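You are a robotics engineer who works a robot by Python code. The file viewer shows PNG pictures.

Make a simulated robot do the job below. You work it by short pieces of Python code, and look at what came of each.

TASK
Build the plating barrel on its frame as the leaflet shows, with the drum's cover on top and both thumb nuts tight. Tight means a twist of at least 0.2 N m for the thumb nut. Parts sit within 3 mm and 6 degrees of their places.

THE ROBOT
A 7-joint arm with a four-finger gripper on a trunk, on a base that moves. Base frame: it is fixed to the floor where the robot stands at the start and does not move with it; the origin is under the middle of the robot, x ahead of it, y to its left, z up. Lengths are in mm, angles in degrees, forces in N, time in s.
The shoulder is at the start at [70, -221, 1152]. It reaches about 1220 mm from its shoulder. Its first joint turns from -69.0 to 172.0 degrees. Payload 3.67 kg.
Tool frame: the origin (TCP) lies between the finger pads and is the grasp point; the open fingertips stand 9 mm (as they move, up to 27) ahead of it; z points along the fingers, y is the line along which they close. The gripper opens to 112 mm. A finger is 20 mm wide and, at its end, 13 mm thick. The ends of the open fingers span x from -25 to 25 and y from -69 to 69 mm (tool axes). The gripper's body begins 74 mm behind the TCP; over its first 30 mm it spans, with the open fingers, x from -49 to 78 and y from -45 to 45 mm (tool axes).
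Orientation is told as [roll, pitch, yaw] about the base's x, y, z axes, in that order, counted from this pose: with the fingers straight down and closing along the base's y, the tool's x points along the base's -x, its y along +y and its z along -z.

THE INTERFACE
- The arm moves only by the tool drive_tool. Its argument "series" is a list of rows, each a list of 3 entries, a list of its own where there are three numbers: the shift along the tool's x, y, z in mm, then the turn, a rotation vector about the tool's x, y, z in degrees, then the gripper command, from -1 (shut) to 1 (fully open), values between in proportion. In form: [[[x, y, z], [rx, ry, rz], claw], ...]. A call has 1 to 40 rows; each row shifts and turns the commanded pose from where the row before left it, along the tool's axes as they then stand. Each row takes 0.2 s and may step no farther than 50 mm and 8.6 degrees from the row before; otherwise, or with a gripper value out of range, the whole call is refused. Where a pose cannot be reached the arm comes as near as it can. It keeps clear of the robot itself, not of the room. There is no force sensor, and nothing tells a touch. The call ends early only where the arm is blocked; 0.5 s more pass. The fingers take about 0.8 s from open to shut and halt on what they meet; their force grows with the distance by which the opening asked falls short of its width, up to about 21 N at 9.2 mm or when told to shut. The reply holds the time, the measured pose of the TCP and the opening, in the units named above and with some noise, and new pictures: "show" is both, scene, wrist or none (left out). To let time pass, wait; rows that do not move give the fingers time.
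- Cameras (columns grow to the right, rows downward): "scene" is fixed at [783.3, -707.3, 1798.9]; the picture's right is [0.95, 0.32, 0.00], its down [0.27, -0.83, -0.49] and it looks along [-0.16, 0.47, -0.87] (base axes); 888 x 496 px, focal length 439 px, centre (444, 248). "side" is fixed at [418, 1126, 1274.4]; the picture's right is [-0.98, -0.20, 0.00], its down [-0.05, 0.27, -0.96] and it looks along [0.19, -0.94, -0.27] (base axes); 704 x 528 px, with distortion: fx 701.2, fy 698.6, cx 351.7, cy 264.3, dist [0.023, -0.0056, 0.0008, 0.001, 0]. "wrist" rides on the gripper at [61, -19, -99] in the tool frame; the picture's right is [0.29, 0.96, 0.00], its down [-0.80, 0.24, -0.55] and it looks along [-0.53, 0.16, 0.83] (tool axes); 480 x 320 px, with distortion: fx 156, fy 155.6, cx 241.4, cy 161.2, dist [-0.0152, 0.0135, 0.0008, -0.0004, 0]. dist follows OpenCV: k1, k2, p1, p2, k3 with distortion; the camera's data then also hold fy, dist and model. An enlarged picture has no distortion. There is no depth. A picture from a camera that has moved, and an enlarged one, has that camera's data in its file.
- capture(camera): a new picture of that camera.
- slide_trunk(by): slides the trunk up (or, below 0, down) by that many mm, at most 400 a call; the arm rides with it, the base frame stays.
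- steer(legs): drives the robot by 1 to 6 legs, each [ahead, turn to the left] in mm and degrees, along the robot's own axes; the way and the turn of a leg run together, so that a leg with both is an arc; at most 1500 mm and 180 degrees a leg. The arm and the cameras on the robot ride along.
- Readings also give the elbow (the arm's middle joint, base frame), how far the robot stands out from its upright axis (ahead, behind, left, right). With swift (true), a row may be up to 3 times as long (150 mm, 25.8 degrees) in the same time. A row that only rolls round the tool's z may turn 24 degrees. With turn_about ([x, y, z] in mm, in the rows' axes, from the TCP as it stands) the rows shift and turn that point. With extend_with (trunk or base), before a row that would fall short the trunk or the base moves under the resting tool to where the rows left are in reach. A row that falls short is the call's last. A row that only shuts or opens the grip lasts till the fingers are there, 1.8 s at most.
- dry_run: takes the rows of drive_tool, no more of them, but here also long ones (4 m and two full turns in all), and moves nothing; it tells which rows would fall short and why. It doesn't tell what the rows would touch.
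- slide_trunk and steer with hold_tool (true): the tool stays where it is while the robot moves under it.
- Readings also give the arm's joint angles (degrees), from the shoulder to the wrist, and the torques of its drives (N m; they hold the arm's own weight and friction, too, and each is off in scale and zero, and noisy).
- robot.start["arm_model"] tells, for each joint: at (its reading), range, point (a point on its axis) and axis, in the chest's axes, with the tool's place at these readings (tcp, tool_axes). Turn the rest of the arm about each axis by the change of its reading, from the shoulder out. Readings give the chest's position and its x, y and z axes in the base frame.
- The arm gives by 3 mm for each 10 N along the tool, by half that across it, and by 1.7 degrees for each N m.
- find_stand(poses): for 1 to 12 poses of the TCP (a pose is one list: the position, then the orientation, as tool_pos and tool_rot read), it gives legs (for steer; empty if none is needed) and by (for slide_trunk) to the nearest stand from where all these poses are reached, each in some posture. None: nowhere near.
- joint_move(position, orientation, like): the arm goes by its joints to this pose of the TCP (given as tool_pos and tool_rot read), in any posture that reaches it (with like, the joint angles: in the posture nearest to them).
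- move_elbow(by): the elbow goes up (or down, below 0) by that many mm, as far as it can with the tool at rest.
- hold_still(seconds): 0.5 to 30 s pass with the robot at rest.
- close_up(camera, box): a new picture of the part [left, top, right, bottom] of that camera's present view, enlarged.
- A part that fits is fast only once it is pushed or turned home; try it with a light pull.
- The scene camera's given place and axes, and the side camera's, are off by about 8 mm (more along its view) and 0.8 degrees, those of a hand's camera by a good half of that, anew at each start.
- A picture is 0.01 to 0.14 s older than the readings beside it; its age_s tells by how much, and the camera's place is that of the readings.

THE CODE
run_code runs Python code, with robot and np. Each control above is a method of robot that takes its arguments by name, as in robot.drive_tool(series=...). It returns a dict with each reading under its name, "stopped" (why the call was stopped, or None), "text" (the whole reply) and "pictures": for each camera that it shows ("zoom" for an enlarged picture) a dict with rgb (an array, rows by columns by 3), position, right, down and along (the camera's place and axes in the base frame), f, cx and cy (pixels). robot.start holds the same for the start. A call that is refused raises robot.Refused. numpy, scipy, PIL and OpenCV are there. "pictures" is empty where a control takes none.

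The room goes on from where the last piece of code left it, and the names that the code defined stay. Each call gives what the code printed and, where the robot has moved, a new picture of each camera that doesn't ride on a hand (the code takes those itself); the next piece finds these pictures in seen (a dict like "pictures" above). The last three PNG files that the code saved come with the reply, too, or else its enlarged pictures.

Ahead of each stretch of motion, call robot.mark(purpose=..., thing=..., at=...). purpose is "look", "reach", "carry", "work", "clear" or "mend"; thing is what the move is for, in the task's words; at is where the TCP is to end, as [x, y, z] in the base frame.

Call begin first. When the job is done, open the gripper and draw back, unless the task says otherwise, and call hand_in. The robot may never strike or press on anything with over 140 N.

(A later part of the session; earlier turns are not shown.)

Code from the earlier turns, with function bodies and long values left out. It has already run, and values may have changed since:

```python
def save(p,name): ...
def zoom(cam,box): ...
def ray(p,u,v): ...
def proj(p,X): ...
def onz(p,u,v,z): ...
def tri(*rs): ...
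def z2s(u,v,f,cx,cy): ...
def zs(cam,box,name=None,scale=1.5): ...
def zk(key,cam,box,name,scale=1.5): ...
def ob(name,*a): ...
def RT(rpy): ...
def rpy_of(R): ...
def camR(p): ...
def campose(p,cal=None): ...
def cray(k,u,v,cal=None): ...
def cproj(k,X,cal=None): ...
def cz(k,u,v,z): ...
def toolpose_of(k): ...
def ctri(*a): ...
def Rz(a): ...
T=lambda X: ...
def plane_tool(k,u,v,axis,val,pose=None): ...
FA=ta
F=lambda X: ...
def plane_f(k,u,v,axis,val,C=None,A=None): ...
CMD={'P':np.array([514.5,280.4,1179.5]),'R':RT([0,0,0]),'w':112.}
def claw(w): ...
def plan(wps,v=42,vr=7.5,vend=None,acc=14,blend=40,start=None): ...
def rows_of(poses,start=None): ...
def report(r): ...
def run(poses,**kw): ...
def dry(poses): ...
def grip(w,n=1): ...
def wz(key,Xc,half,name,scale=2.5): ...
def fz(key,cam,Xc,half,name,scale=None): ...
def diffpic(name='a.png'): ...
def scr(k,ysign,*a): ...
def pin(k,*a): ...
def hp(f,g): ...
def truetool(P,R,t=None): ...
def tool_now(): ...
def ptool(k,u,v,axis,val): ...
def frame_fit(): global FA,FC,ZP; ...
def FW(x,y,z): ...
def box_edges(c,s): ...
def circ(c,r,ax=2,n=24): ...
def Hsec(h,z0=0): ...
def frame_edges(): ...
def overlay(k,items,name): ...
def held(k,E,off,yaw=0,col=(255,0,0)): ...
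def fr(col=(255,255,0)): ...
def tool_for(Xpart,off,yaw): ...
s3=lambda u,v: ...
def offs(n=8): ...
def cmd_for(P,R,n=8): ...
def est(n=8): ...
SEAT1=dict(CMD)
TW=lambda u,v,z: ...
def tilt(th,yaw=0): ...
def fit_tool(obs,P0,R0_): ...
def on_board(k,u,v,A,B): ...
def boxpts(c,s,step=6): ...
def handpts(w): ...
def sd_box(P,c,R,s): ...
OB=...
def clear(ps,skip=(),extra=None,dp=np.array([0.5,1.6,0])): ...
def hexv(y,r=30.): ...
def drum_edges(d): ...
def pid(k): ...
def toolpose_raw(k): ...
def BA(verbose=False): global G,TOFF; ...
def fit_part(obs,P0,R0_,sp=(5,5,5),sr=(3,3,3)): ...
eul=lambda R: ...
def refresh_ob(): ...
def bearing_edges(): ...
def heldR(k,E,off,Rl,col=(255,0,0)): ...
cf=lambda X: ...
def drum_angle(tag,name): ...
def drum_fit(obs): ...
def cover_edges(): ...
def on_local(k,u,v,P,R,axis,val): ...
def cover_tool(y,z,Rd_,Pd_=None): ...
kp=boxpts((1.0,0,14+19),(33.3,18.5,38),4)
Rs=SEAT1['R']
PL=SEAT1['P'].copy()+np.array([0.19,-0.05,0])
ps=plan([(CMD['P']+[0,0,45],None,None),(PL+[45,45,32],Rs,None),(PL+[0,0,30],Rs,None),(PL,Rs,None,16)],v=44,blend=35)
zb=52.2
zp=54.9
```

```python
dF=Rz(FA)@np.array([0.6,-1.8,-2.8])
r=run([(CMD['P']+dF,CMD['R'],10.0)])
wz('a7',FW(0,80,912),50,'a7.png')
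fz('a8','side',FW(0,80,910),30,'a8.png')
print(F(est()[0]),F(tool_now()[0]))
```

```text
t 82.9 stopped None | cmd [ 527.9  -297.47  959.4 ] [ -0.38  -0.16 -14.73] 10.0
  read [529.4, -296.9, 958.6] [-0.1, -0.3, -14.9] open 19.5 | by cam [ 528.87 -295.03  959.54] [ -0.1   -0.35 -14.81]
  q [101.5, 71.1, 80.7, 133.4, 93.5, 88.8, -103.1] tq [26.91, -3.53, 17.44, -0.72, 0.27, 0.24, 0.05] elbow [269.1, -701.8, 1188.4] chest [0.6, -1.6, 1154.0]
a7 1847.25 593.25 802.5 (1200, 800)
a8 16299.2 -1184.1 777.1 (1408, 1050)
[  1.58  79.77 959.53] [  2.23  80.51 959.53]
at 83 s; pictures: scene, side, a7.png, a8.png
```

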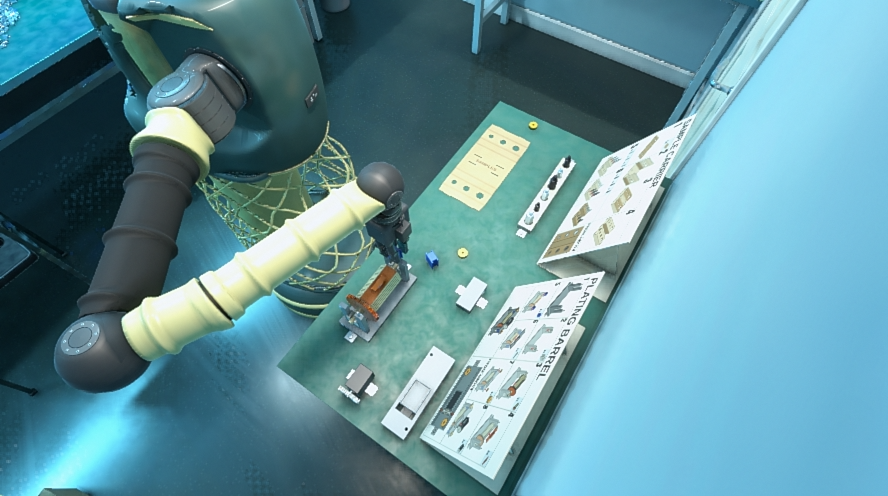

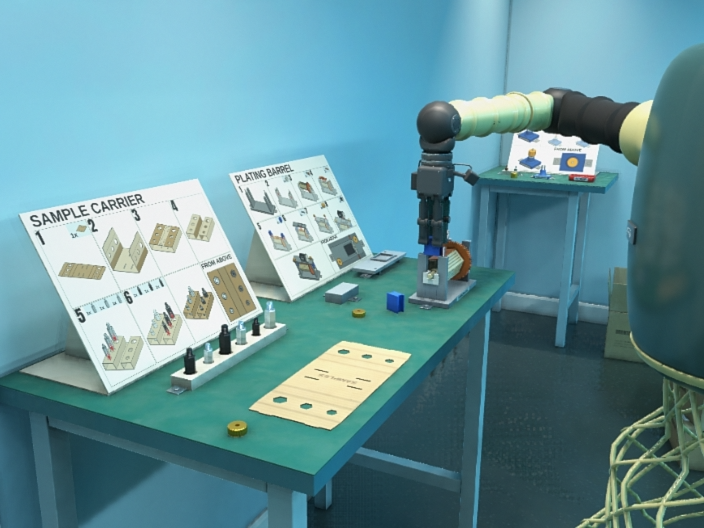

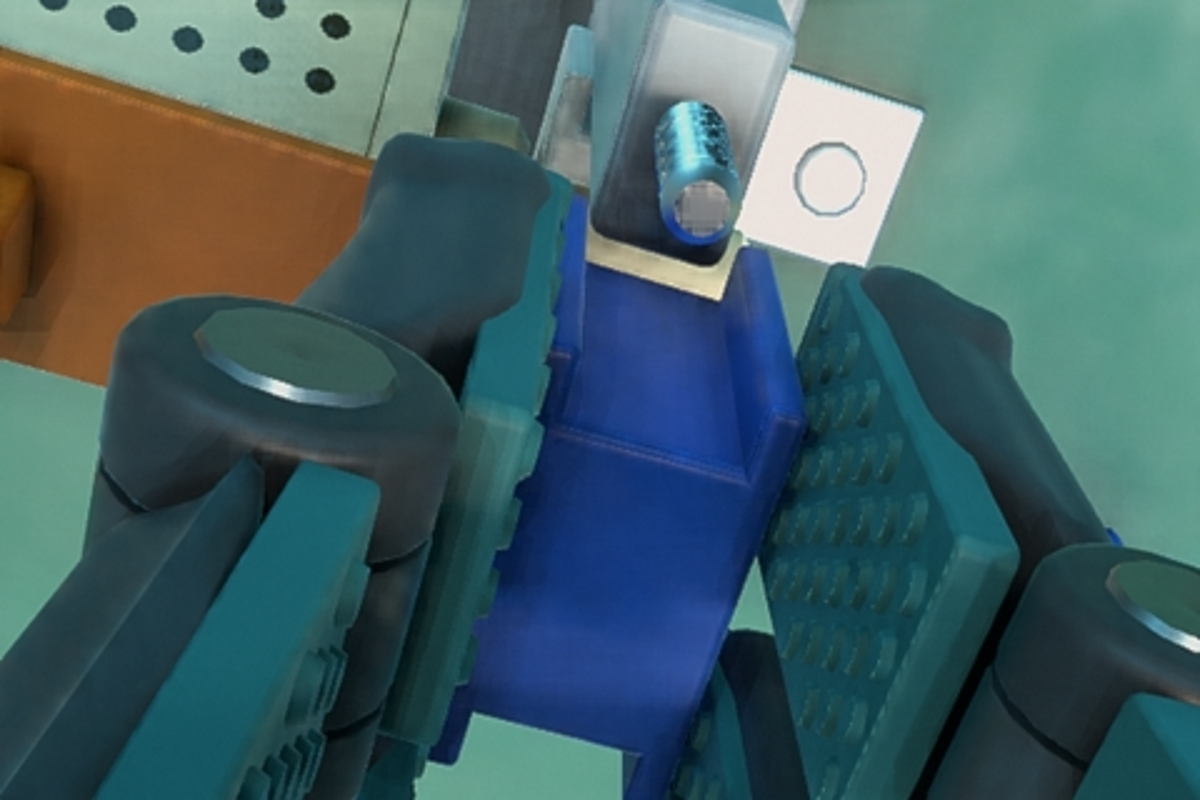

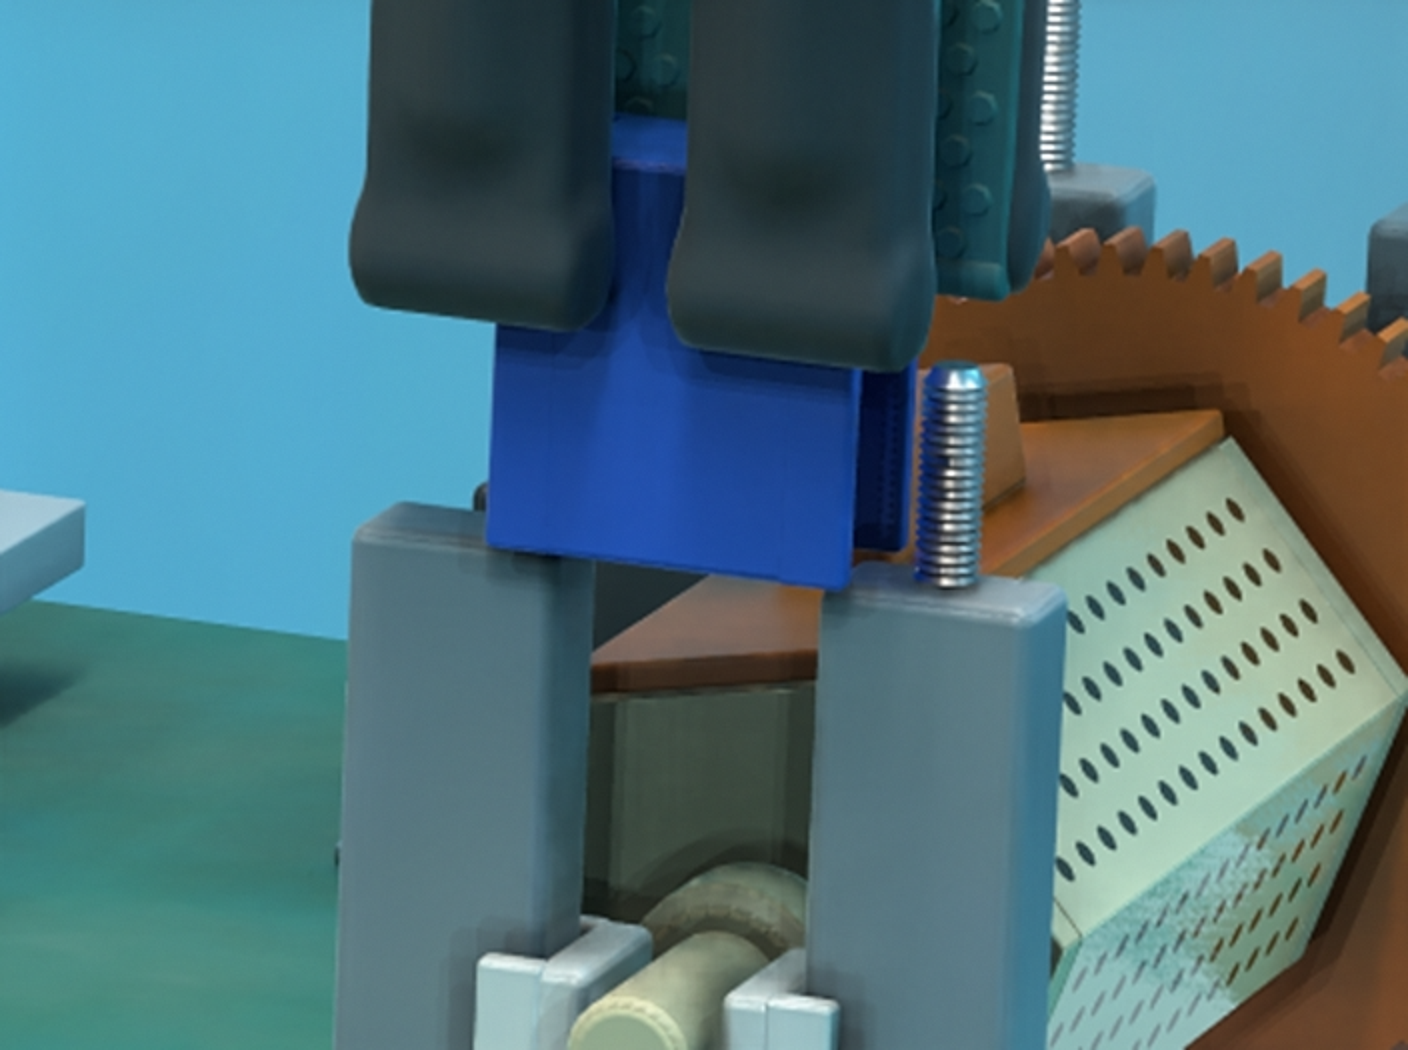

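```python
zb=52.2;zp=53.4
for n,u,v in [('gr L',586,261),('gr R',722,300),('fl L in',586,197),('fl R in',742,246)]:
    print(n,ptool('a7',u,v,2,zb))
for n,u,v in [('post R1',795,45),('post R2',729,252),('post L1',655,5),('post L2',591,215),('post inner',700,266),('post inner',605,237),('post outer',780,20)]:
    print(n,ptool('a7',u,v,2,zp))
print('stud top',ptool('a7',702,207,2,zp-20))
for n,u,v,y in [('k bl',487,546,89.25),('k br',850,590,89.25)]:
    print(n,plane_f('a8',u,v,1,y))
```

```text
gr L [12.53 -5.15 52.2 ]
gr R [12.7   6.86 52.2 ]
fl L in [17.59 -6.68 52.2 ]
fl R in [17.51  6.96 52.2 ]
post R1 [33.49  5.88 53.4 ]
post R2 [16.41  6.27 53.4 ]
post L1 [33.08 -5.68 53.4 ]
post L2 [15.98 -5.76 53.4 ]
post inner [14.57  4.31 53.4 ]
post inner [14.57 -4.11 53.4 ]
post outer [34.89  4.11 53.4 ]
stud top [24.23  0.19 33.4 ]
k bl [ 17.56  89.25 908.51]
k br [-16.87  89.25 908.77]
at 83 s; pictures: none, as the robot has not moved
```

```python
P1=CMD['P']+Rz(FA)@np.array([-0.75,0,-0.3])
r=run([(P1,CMD['R'],10.0),(P1+[0,0,-3],CMD['R'],10.0),(P1+[0,0,-8],CMD['R'],10.0),(P1+[0,0,-14],CMD['R'],10.0)])
wz('a9',FW(0,80,900),50,'a9.png')
fz('a10','side',FW(0,80,900),30,'a10.png')
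print(F(est()[0]),F(tool_now()[0]))
```

```text
t 84.0 stopped None | cmd [ 527.18 -297.28  945.1 ] [ -0.38  -0.16 -14.73] 10.0
  read [527.7, -298.0, 944.1] [0.1, -0.5, -15.0] open 19.5 | by cam [ 526.91 -295.7   946.11] [  0.23  -0.4  -15.07]
  q [100.7, 71.4, 79.8, 133.8, 92.0, 87.5, -103.0] tq [25.53, -3.17, 15.73, -0.44, 0.52, 1.13, -0.03] elbow [269.7, -702.1, 1183.4] chest [0.8, -1.2, 1154.0]
a9 1849.5 593.25 779.25 (1200, 800)
a10 16299.2 -1160.7 683.1 (1408, 1050)
[  0.61  79.72 945.33] [  0.5   79.37 946.09]
at 84 s; pictures: scene, side, a9.png, a10.png
```

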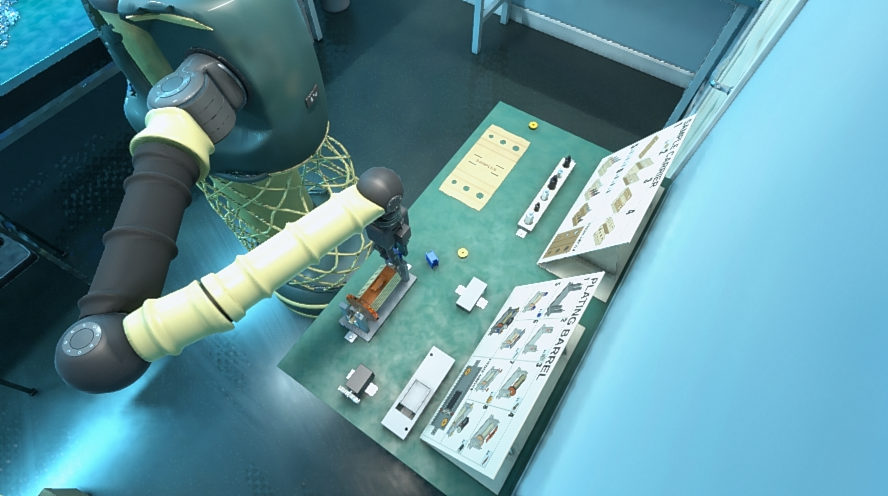

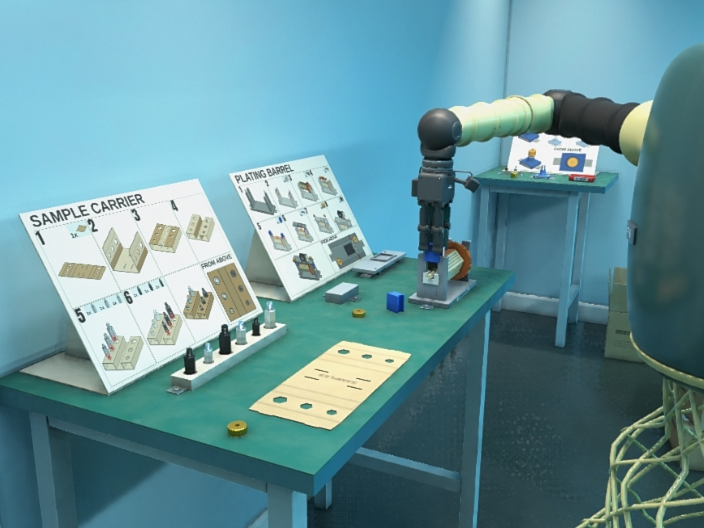

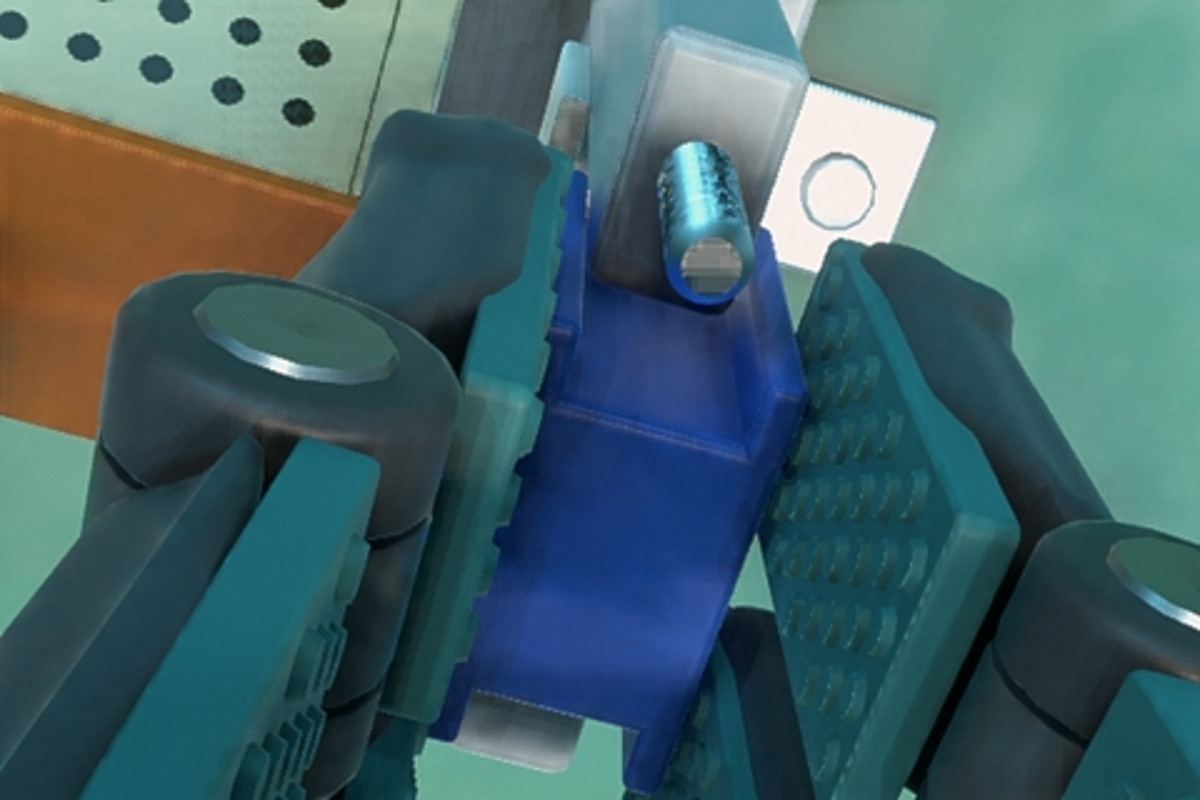

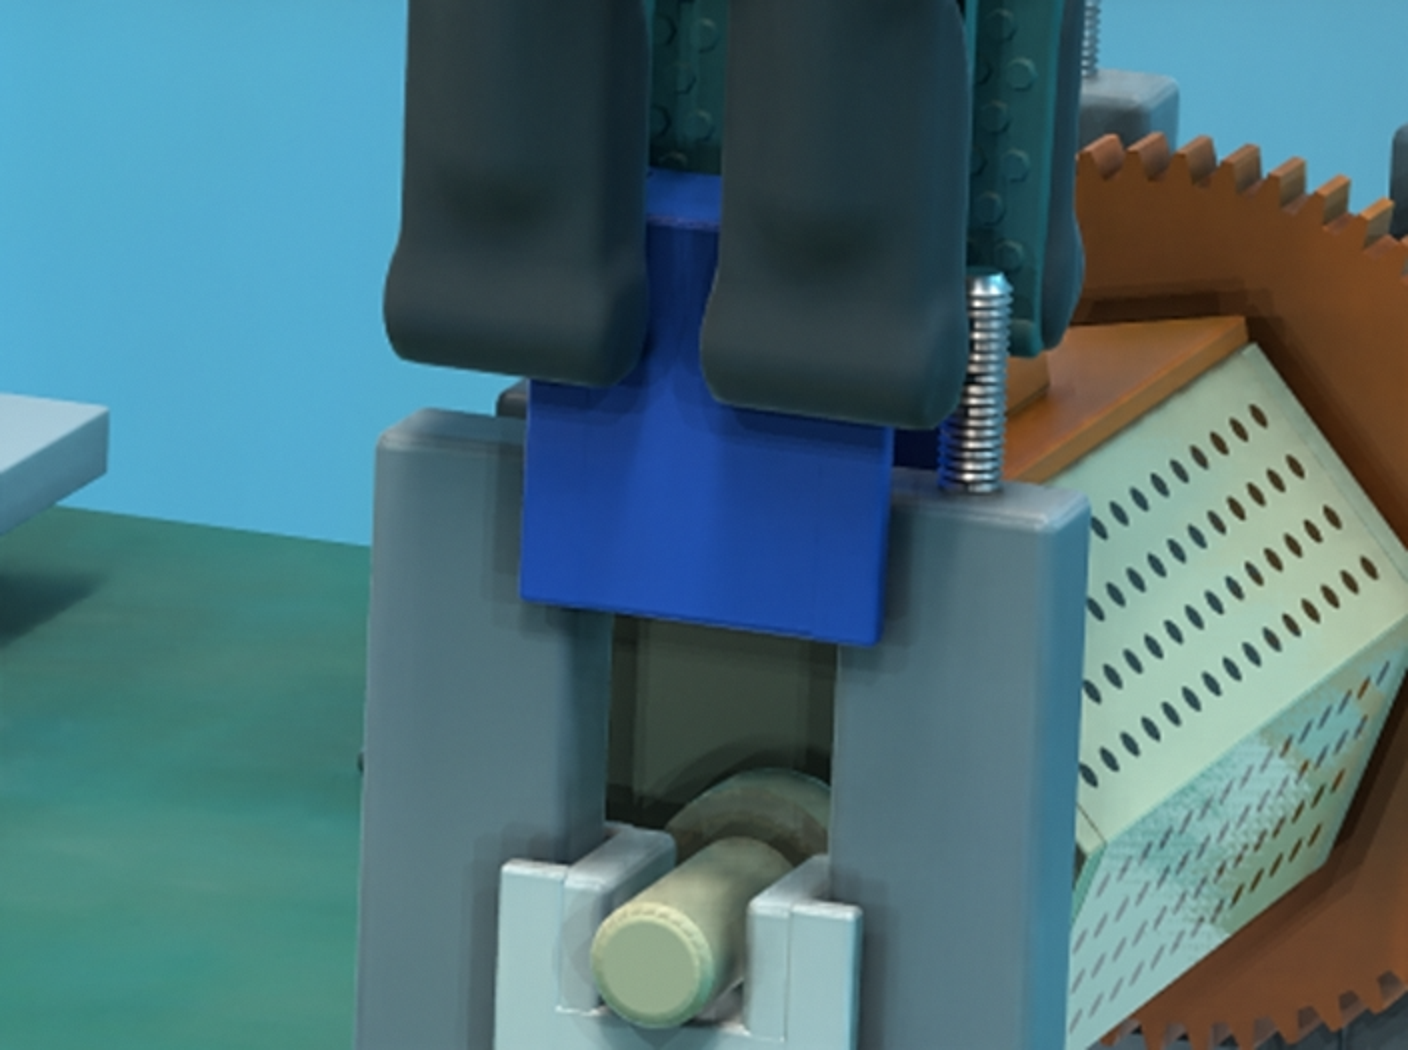

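```python
print(plane_f('a10',522,598,1,89.25),plane_f('a10',880,646,1,89.25),plane_f('a10',501,866,1,89.25),plane_f('a10',857,911,1,89.25))
P1=CMD['P']+np.array([0,0.3,-24.2])
r=run(plan([(P1,None,None)],v=9,acc=6))
wz('a11',FW(0,70,900),60,'a11.png')
fz('a12','side',FW(0,80,890),30,'a12.png')
print(F(est()[0]),F(tool_now()[0]))
```

```text
[ 15.9   89.25 895.1 ] [-18.14  89.25 895.06] [ 16.88  89.25 869.79] [-17.12  89.25 870.25]
t 85.2 stopped None | cmd [ 527.18 -296.98  920.9 ] [ -0.38  -0.16 -14.73] 10.0
  read [527.6, -297.3, 919.6] [-0.3, -0.2, -14.9] open 19.5 | by cam [ 527.06 -296.17  923.27] [ -0.1   -0.28 -14.95]
  q [99.2, 71.0, 78.0, 133.6, 89.5, 85.7, -102.8] tq [25.45, -2.65, 15.62, -0.75, 0.13, 0.74, 0.03] elbow [271.6, -702.7, 1179.9] chest [0.5, -1.2, 1154.0]
a11 1548.5 694.0 652.75 (1200, 800)
a12 16299.2 -1160.7 566.5 (1408, 1050)
[  0.43  79.78 921.28] [  0.77  78.95 923.26]
at 85 s; pictures: scene, side, a11.png, a12.png
```

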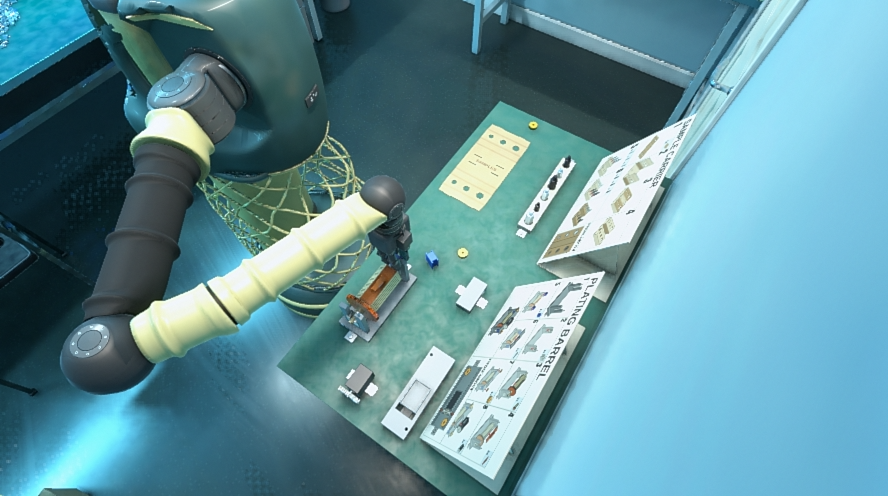

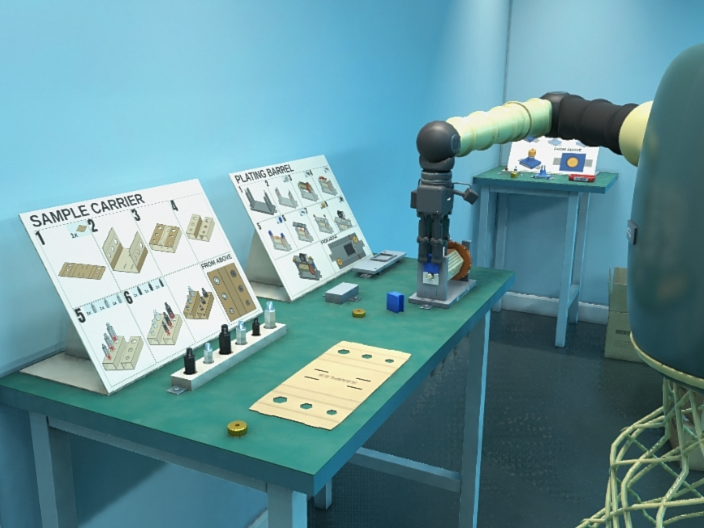

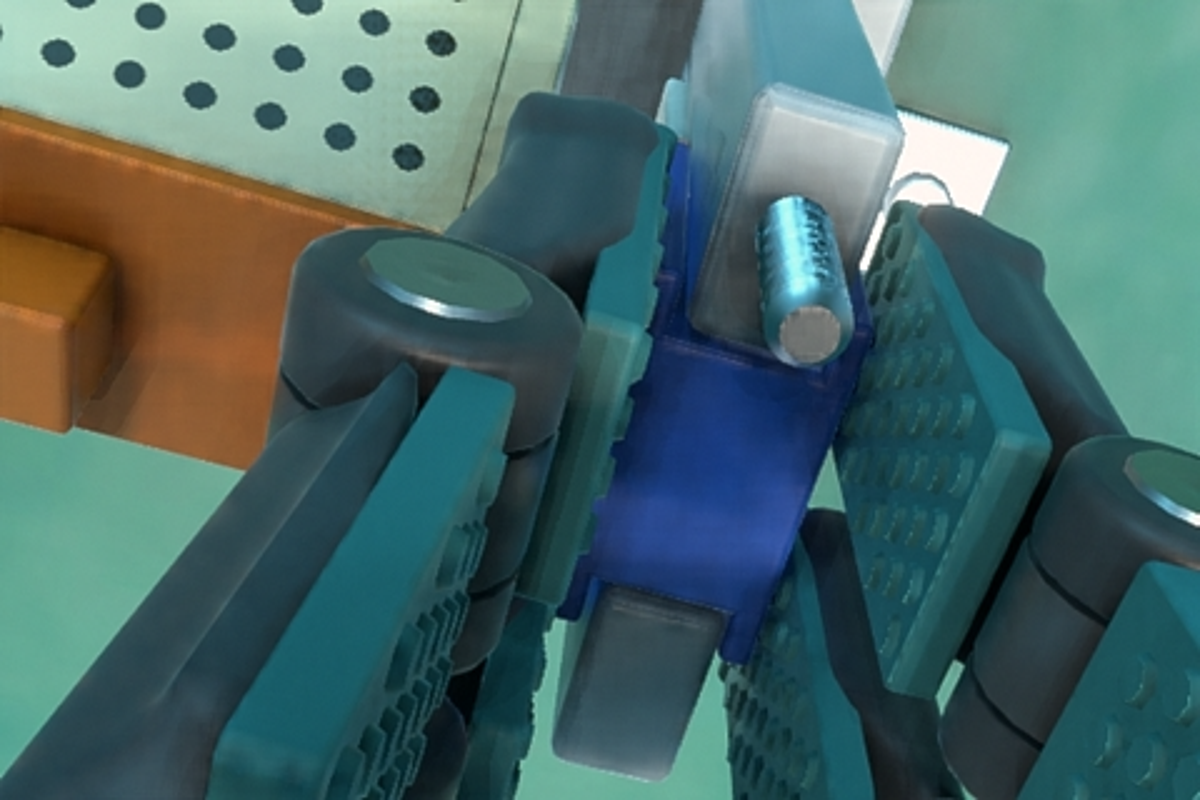

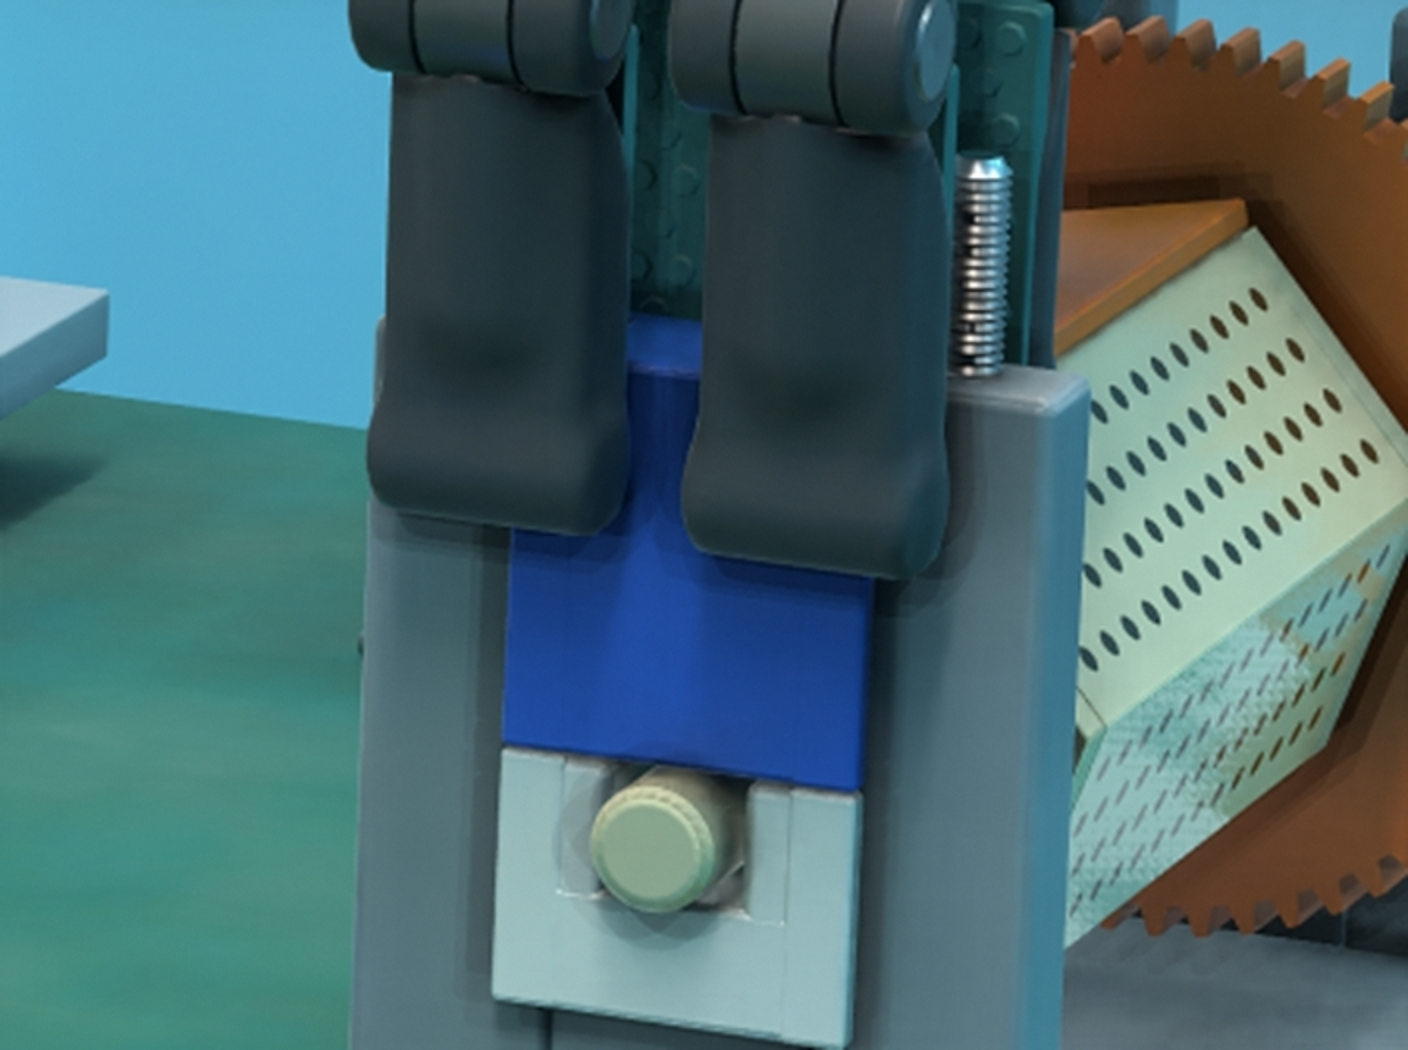

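```python
KEEP1=dict(CMD)
fz('a13','side',np.array([594.94,-231.79,820]),30,'a13.png')
overlay('a13',[(Hsec(37.87),np.array([594.94,-231.79,799.3]),Rz(-40.87),(255,0,0))],'a13.png')
Pk,Rk=cmd_for([594.94,-231.79,851.3],[0,0,-40.87])
print(Pk,rpy_of(Rk))
P0=CMD['P'].copy()
ps1=grip(27)
st=dict(P=P0,R=CMD['R'],w=27)
ps2=plan([(P0+[0,0,46],None,27),(Pk+[0,0,100],Rk,33),(Pk+[0,0,28],Rk,33),(Pk,Rk,33,14)],v=40,blend=30,start=st)
clear(ps1+ps2,skip=());dry(ps1+ps2)
for p in ps2: print(p[0],rpy_of(p[1]),p[2])
```

```text
a13 16299.2 -301.1 -342.1 (1408, 1050)
[ 595.31 -232.82  850.92] [ -0.16   0.14 -40.72]
clear {'table': (26.0, 11), 'k1': (6.3, 11), 'postsL': (6.9, 0), 'studL': (9.5, 2), 'drumF': (5.2, 0), 'coverF': (3.0, 0), 'handleF': (25.6, 0)}
12 rows; every row is in reach
[ 527.18 -296.98  933.43] [ -0.38  -0.16 -14.73] 27.0
[ 528.   -296.2   956.13] [ -0.37  -0.16 -15.04] 27.0
[ 540.19 -284.72  963.85] [ -0.32  -0.11 -19.69] 28.146341254348282
[ 558.44 -267.54  959.57] [ -0.26  -0.03 -26.65] 29.753240991762507
[ 576.69 -250.36  955.29] [ -0.2    0.05 -33.62] 31.360140729176837
[ 591.43 -236.47  944.71] [ -0.17   0.12 -39.24] 32.967040466591214
[ 595.31 -232.82  915.47] [ -0.16   0.14 -40.72] 33.0
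[ 595.31 -232.82  889.05] [ -0.16   0.14 -40.72] 33.0
[ 595.31 -232.82  873.8 ] [ -0.16   0.14 -40.72] 33.0
[ 595.31 -232.82  860.8 ] [ -0.16   0.14 -40.72] 33.0
[ 595.31 -232.82  850.92] [ -0.16   0.14 -40.72] 33.0
at 85 s; pictures: scene, side, a13.png
```

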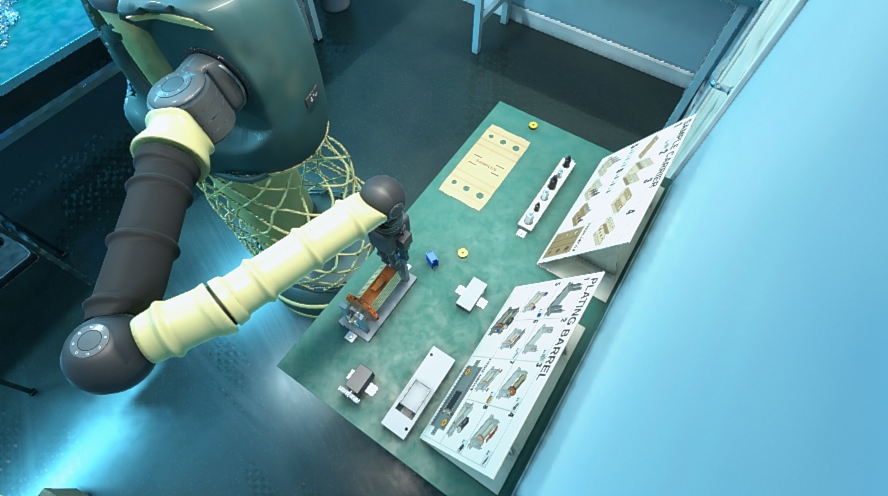

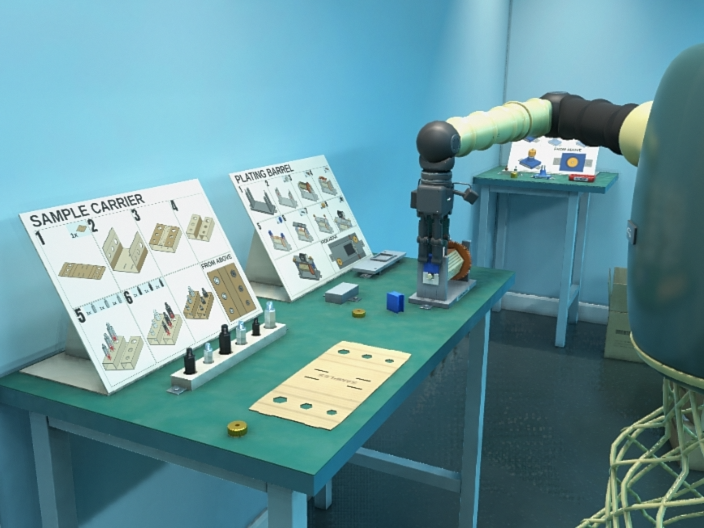

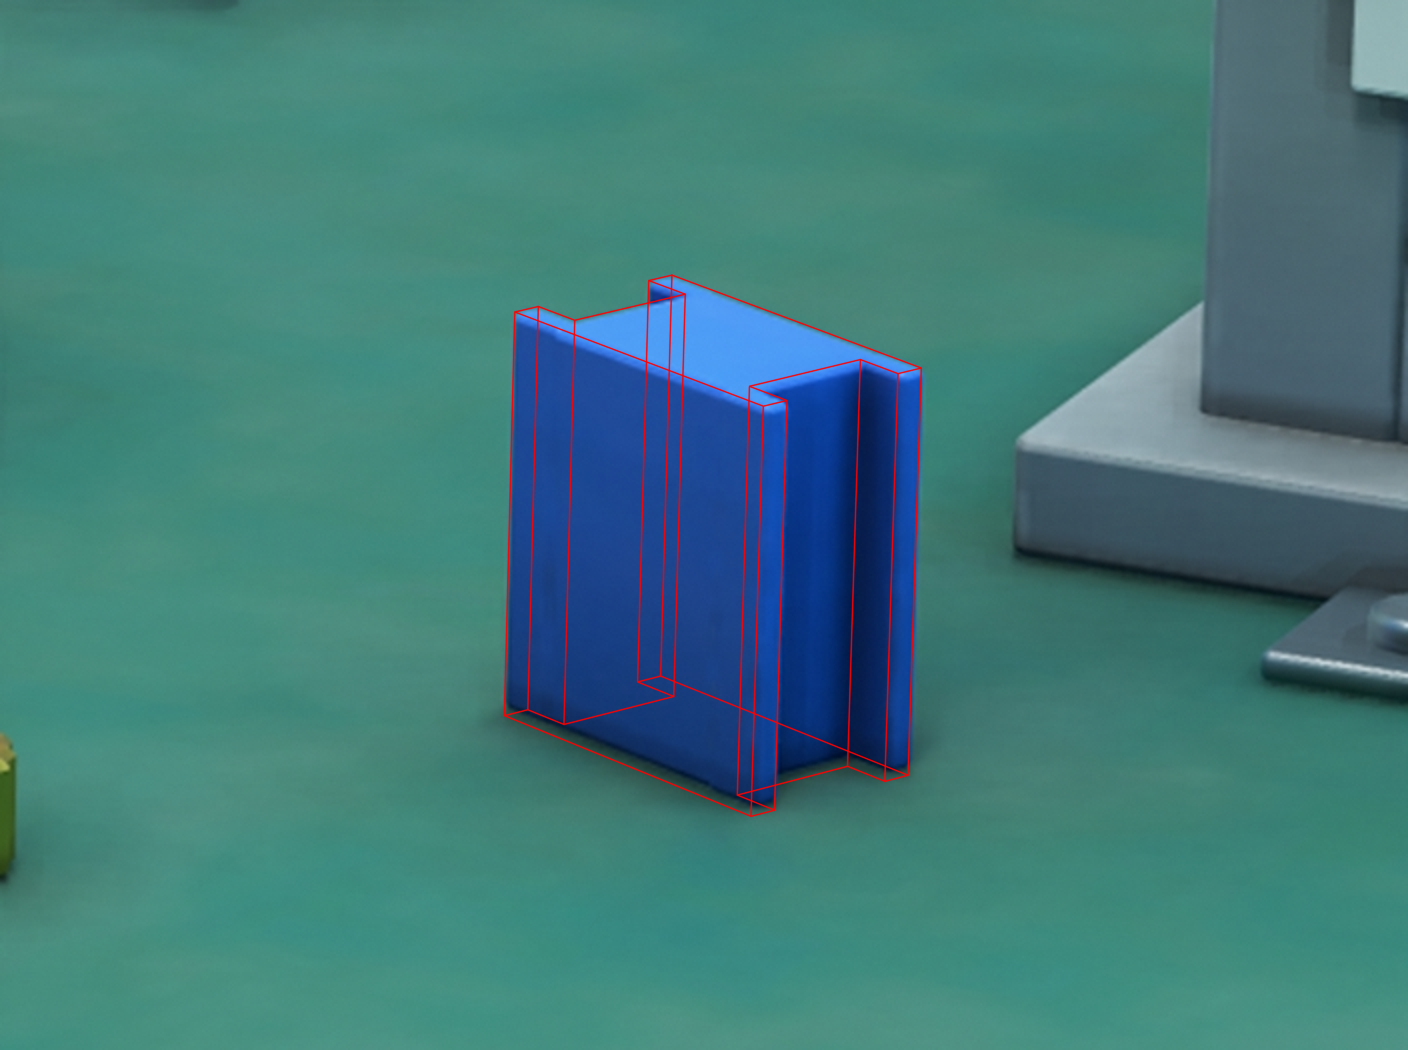

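```python
Pk=Pk+np.array([0,0,1.0])
robot.mark(purpose='clear',thing='keeper',at=(P0+[0,0,46]).tolist())
ps1=grip(26)
st=dict(P=P0,R=CMD['R'],w=26)
ps2=plan([(P0+[0,0,46],None,26),(Pk+[0,0,100],Rk,33),(Pk+[0,0,28],Rk,33),(Pk,Rk,33,14)],v=40,blend=30,start=st)
r=run(ps1)
robot.mark(purpose='reach',thing='keeper',at=[594.9,-231.8,852.3])
r=run(ps2)
wz('a14',np.array([594.94,-231.79,830]),80,'a14.png')
fz('a15','side',FW(0,40,870),55,'a15.png')
```

```text
t 85.8 stopped None | cmd [ 527.18 -296.98  920.9 ] [ -0.38  -0.16 -14.73] 26
  read [527.9, -297.6, 919.4] [-0.3, -0.1, -15.0] open 25.6 | by cam [ 527.27 -296.36  923.11] [ -0.09  -0.23 -14.97]
  q [99.2, 71.0, 78.0, 133.5, 89.6, 85.7, -102.9] tq [26.29, -2.02, 16.65, -0.24, 0.16, 0.46, 0.02] elbow [271.6, -702.7, 1179.9] chest [0.6, -1.3, 1154.0]
t 88.4 stopped None | cmd [ 595.31 -232.82  851.92] [ -0.16   0.14 -40.72] 33.0
  read [596.6, -232.9, 850.3] [-0.1, 0.1, -40.8] open 32.7 | by cam [ 597.37 -231.01  851.21] [ -0.04   0.07 -40.77]
  q [94.0, 58.6, 75.2, 124.3, 85.4, 79.7, -73.4] tq [35.23, 0.53, 18.58, 1.53, 0.27, 0.2, 0.09] elbow [373.7, -645.7, 1162.4] chest [0.7, 0.3, 1151.3]
a14 1157.0 610.5 563.5 (1200, 800)
a15 8942.8 -394.9 490.5 (1408, 1050)
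at 88 s; pictures: scene, side, a14.png, a15.png
```

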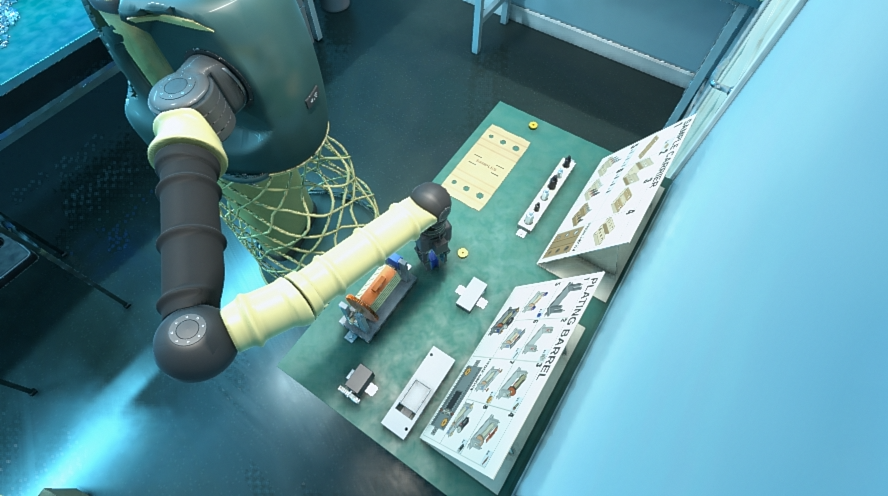

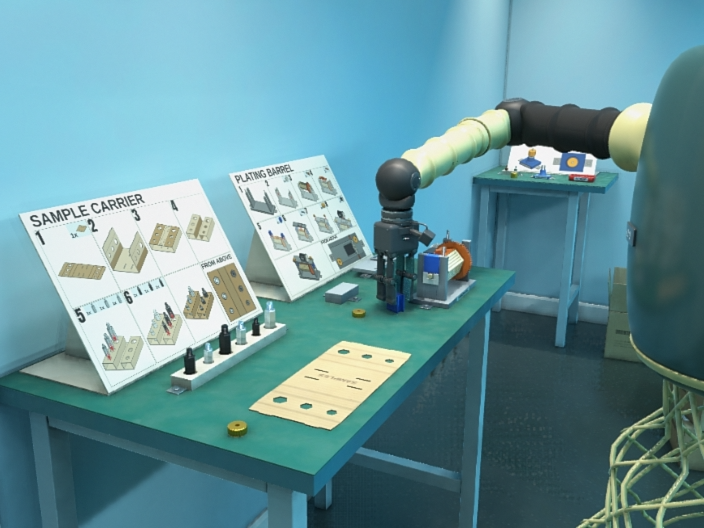

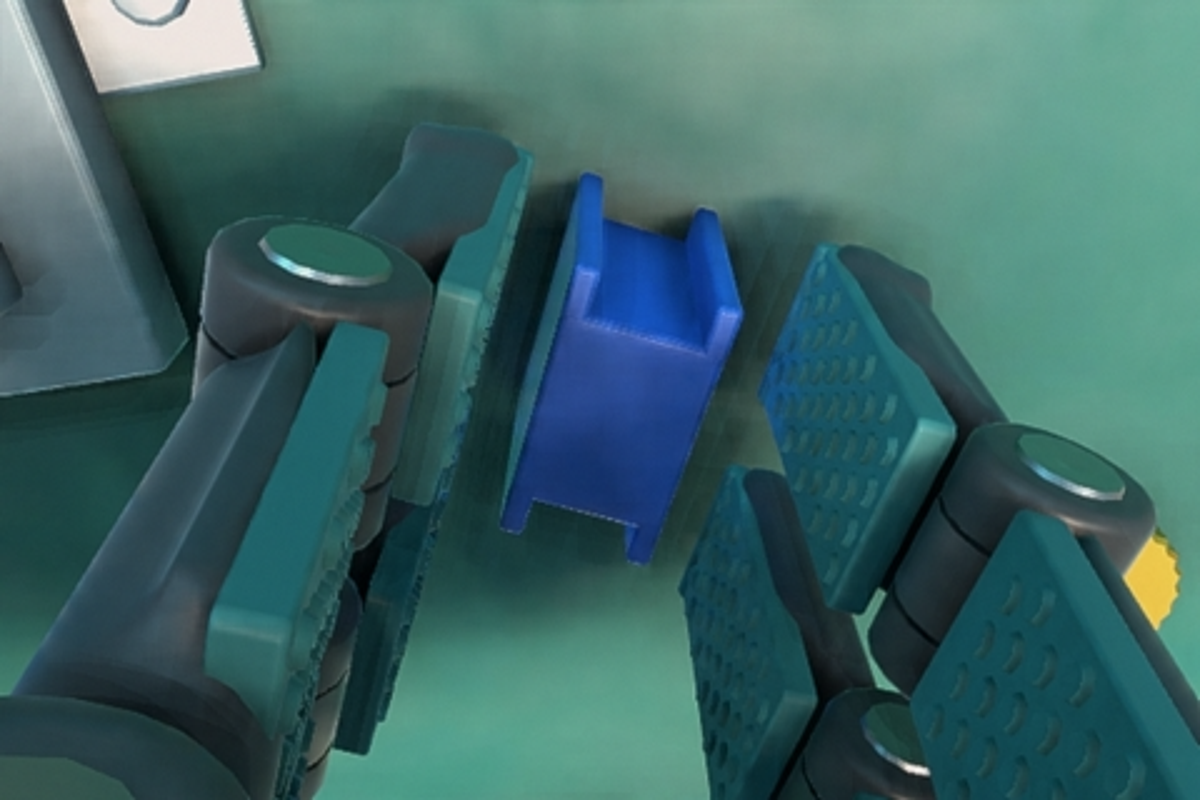

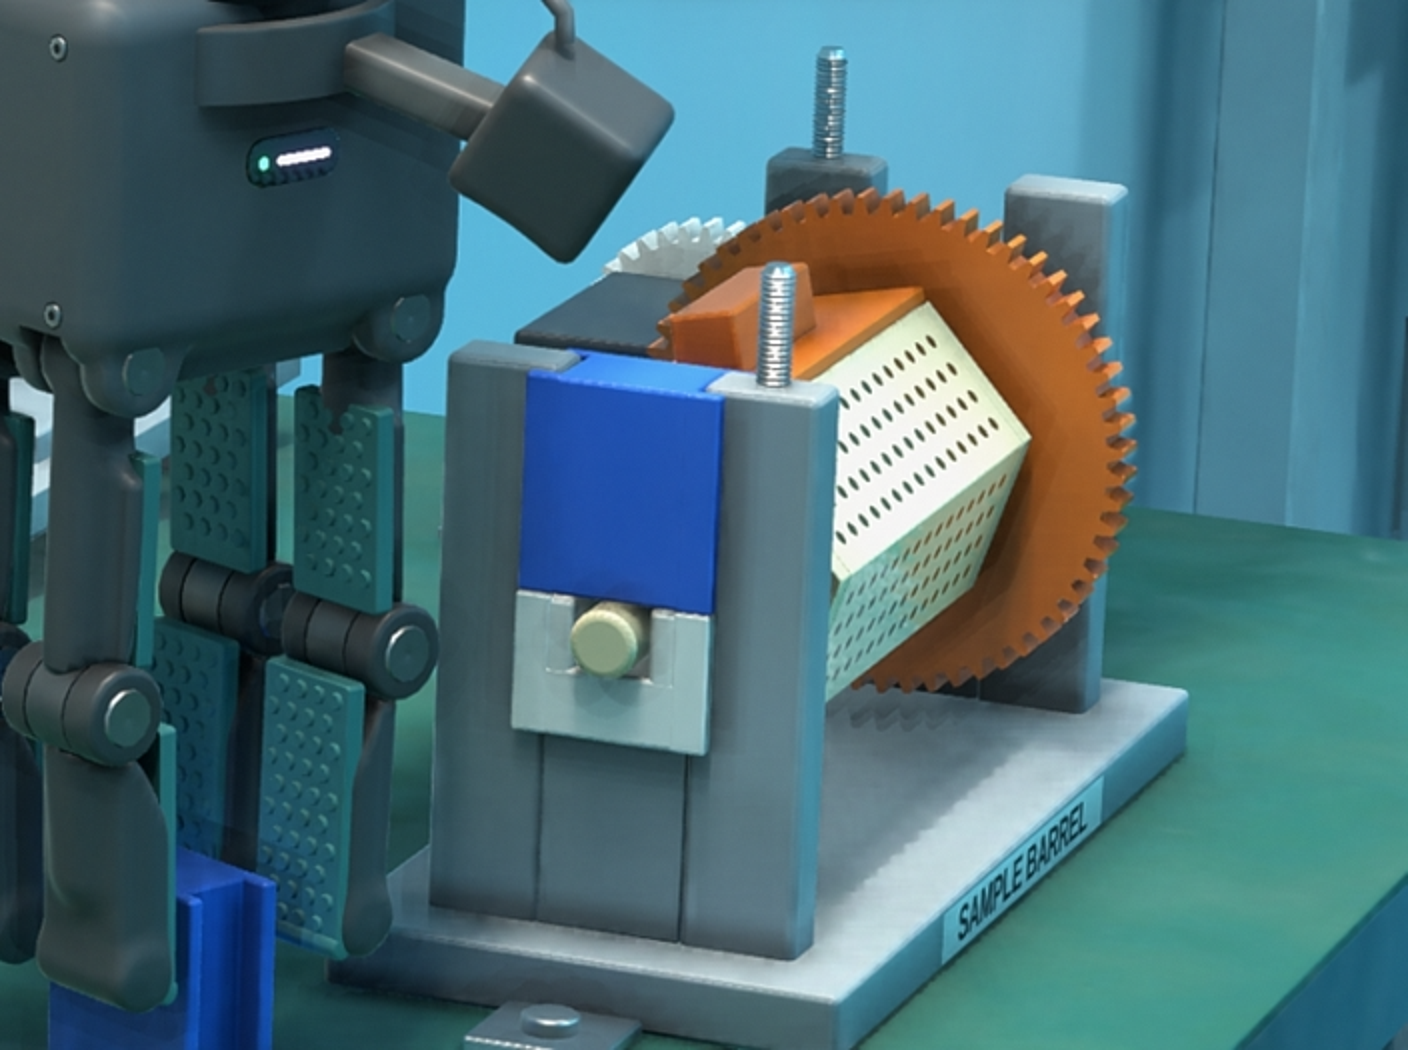

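```python
r=run(grip(10))
OB.pop('k1',None)
wz('a16',np.array([594.94,-231.79,830]),60,'a16.png')
print(est()[0],tool_now()[0])
```

```text
t 89.2 stopped None | cmd [ 595.31 -232.82  851.92] [ -0.16   0.14 -40.72] 10
  read [596.5, -233.4, 850.2] [-0.1, 0.1, -40.8] open 18.7 | by cam [ 597.54 -231.38  852.44] [ -0.06   0.04 -40.87]
  q [94.0, 58.7, 75.2, 124.3, 85.4, 79.6, -73.5] tq [34.74, -0.58, 18.59, 0.84, 0.21, 0.19, 0.01] elbow [370.5, -648.0, 1162.9] chest [0.5, 0.1, 1151.3]
a16 1550.25 604.0 633.25 (1200, 800)
[ 595.49 -231.9   852.64] [ 597.12 -231.92  852.43]
at 89 s; pictures: scene, side, a16.png
```

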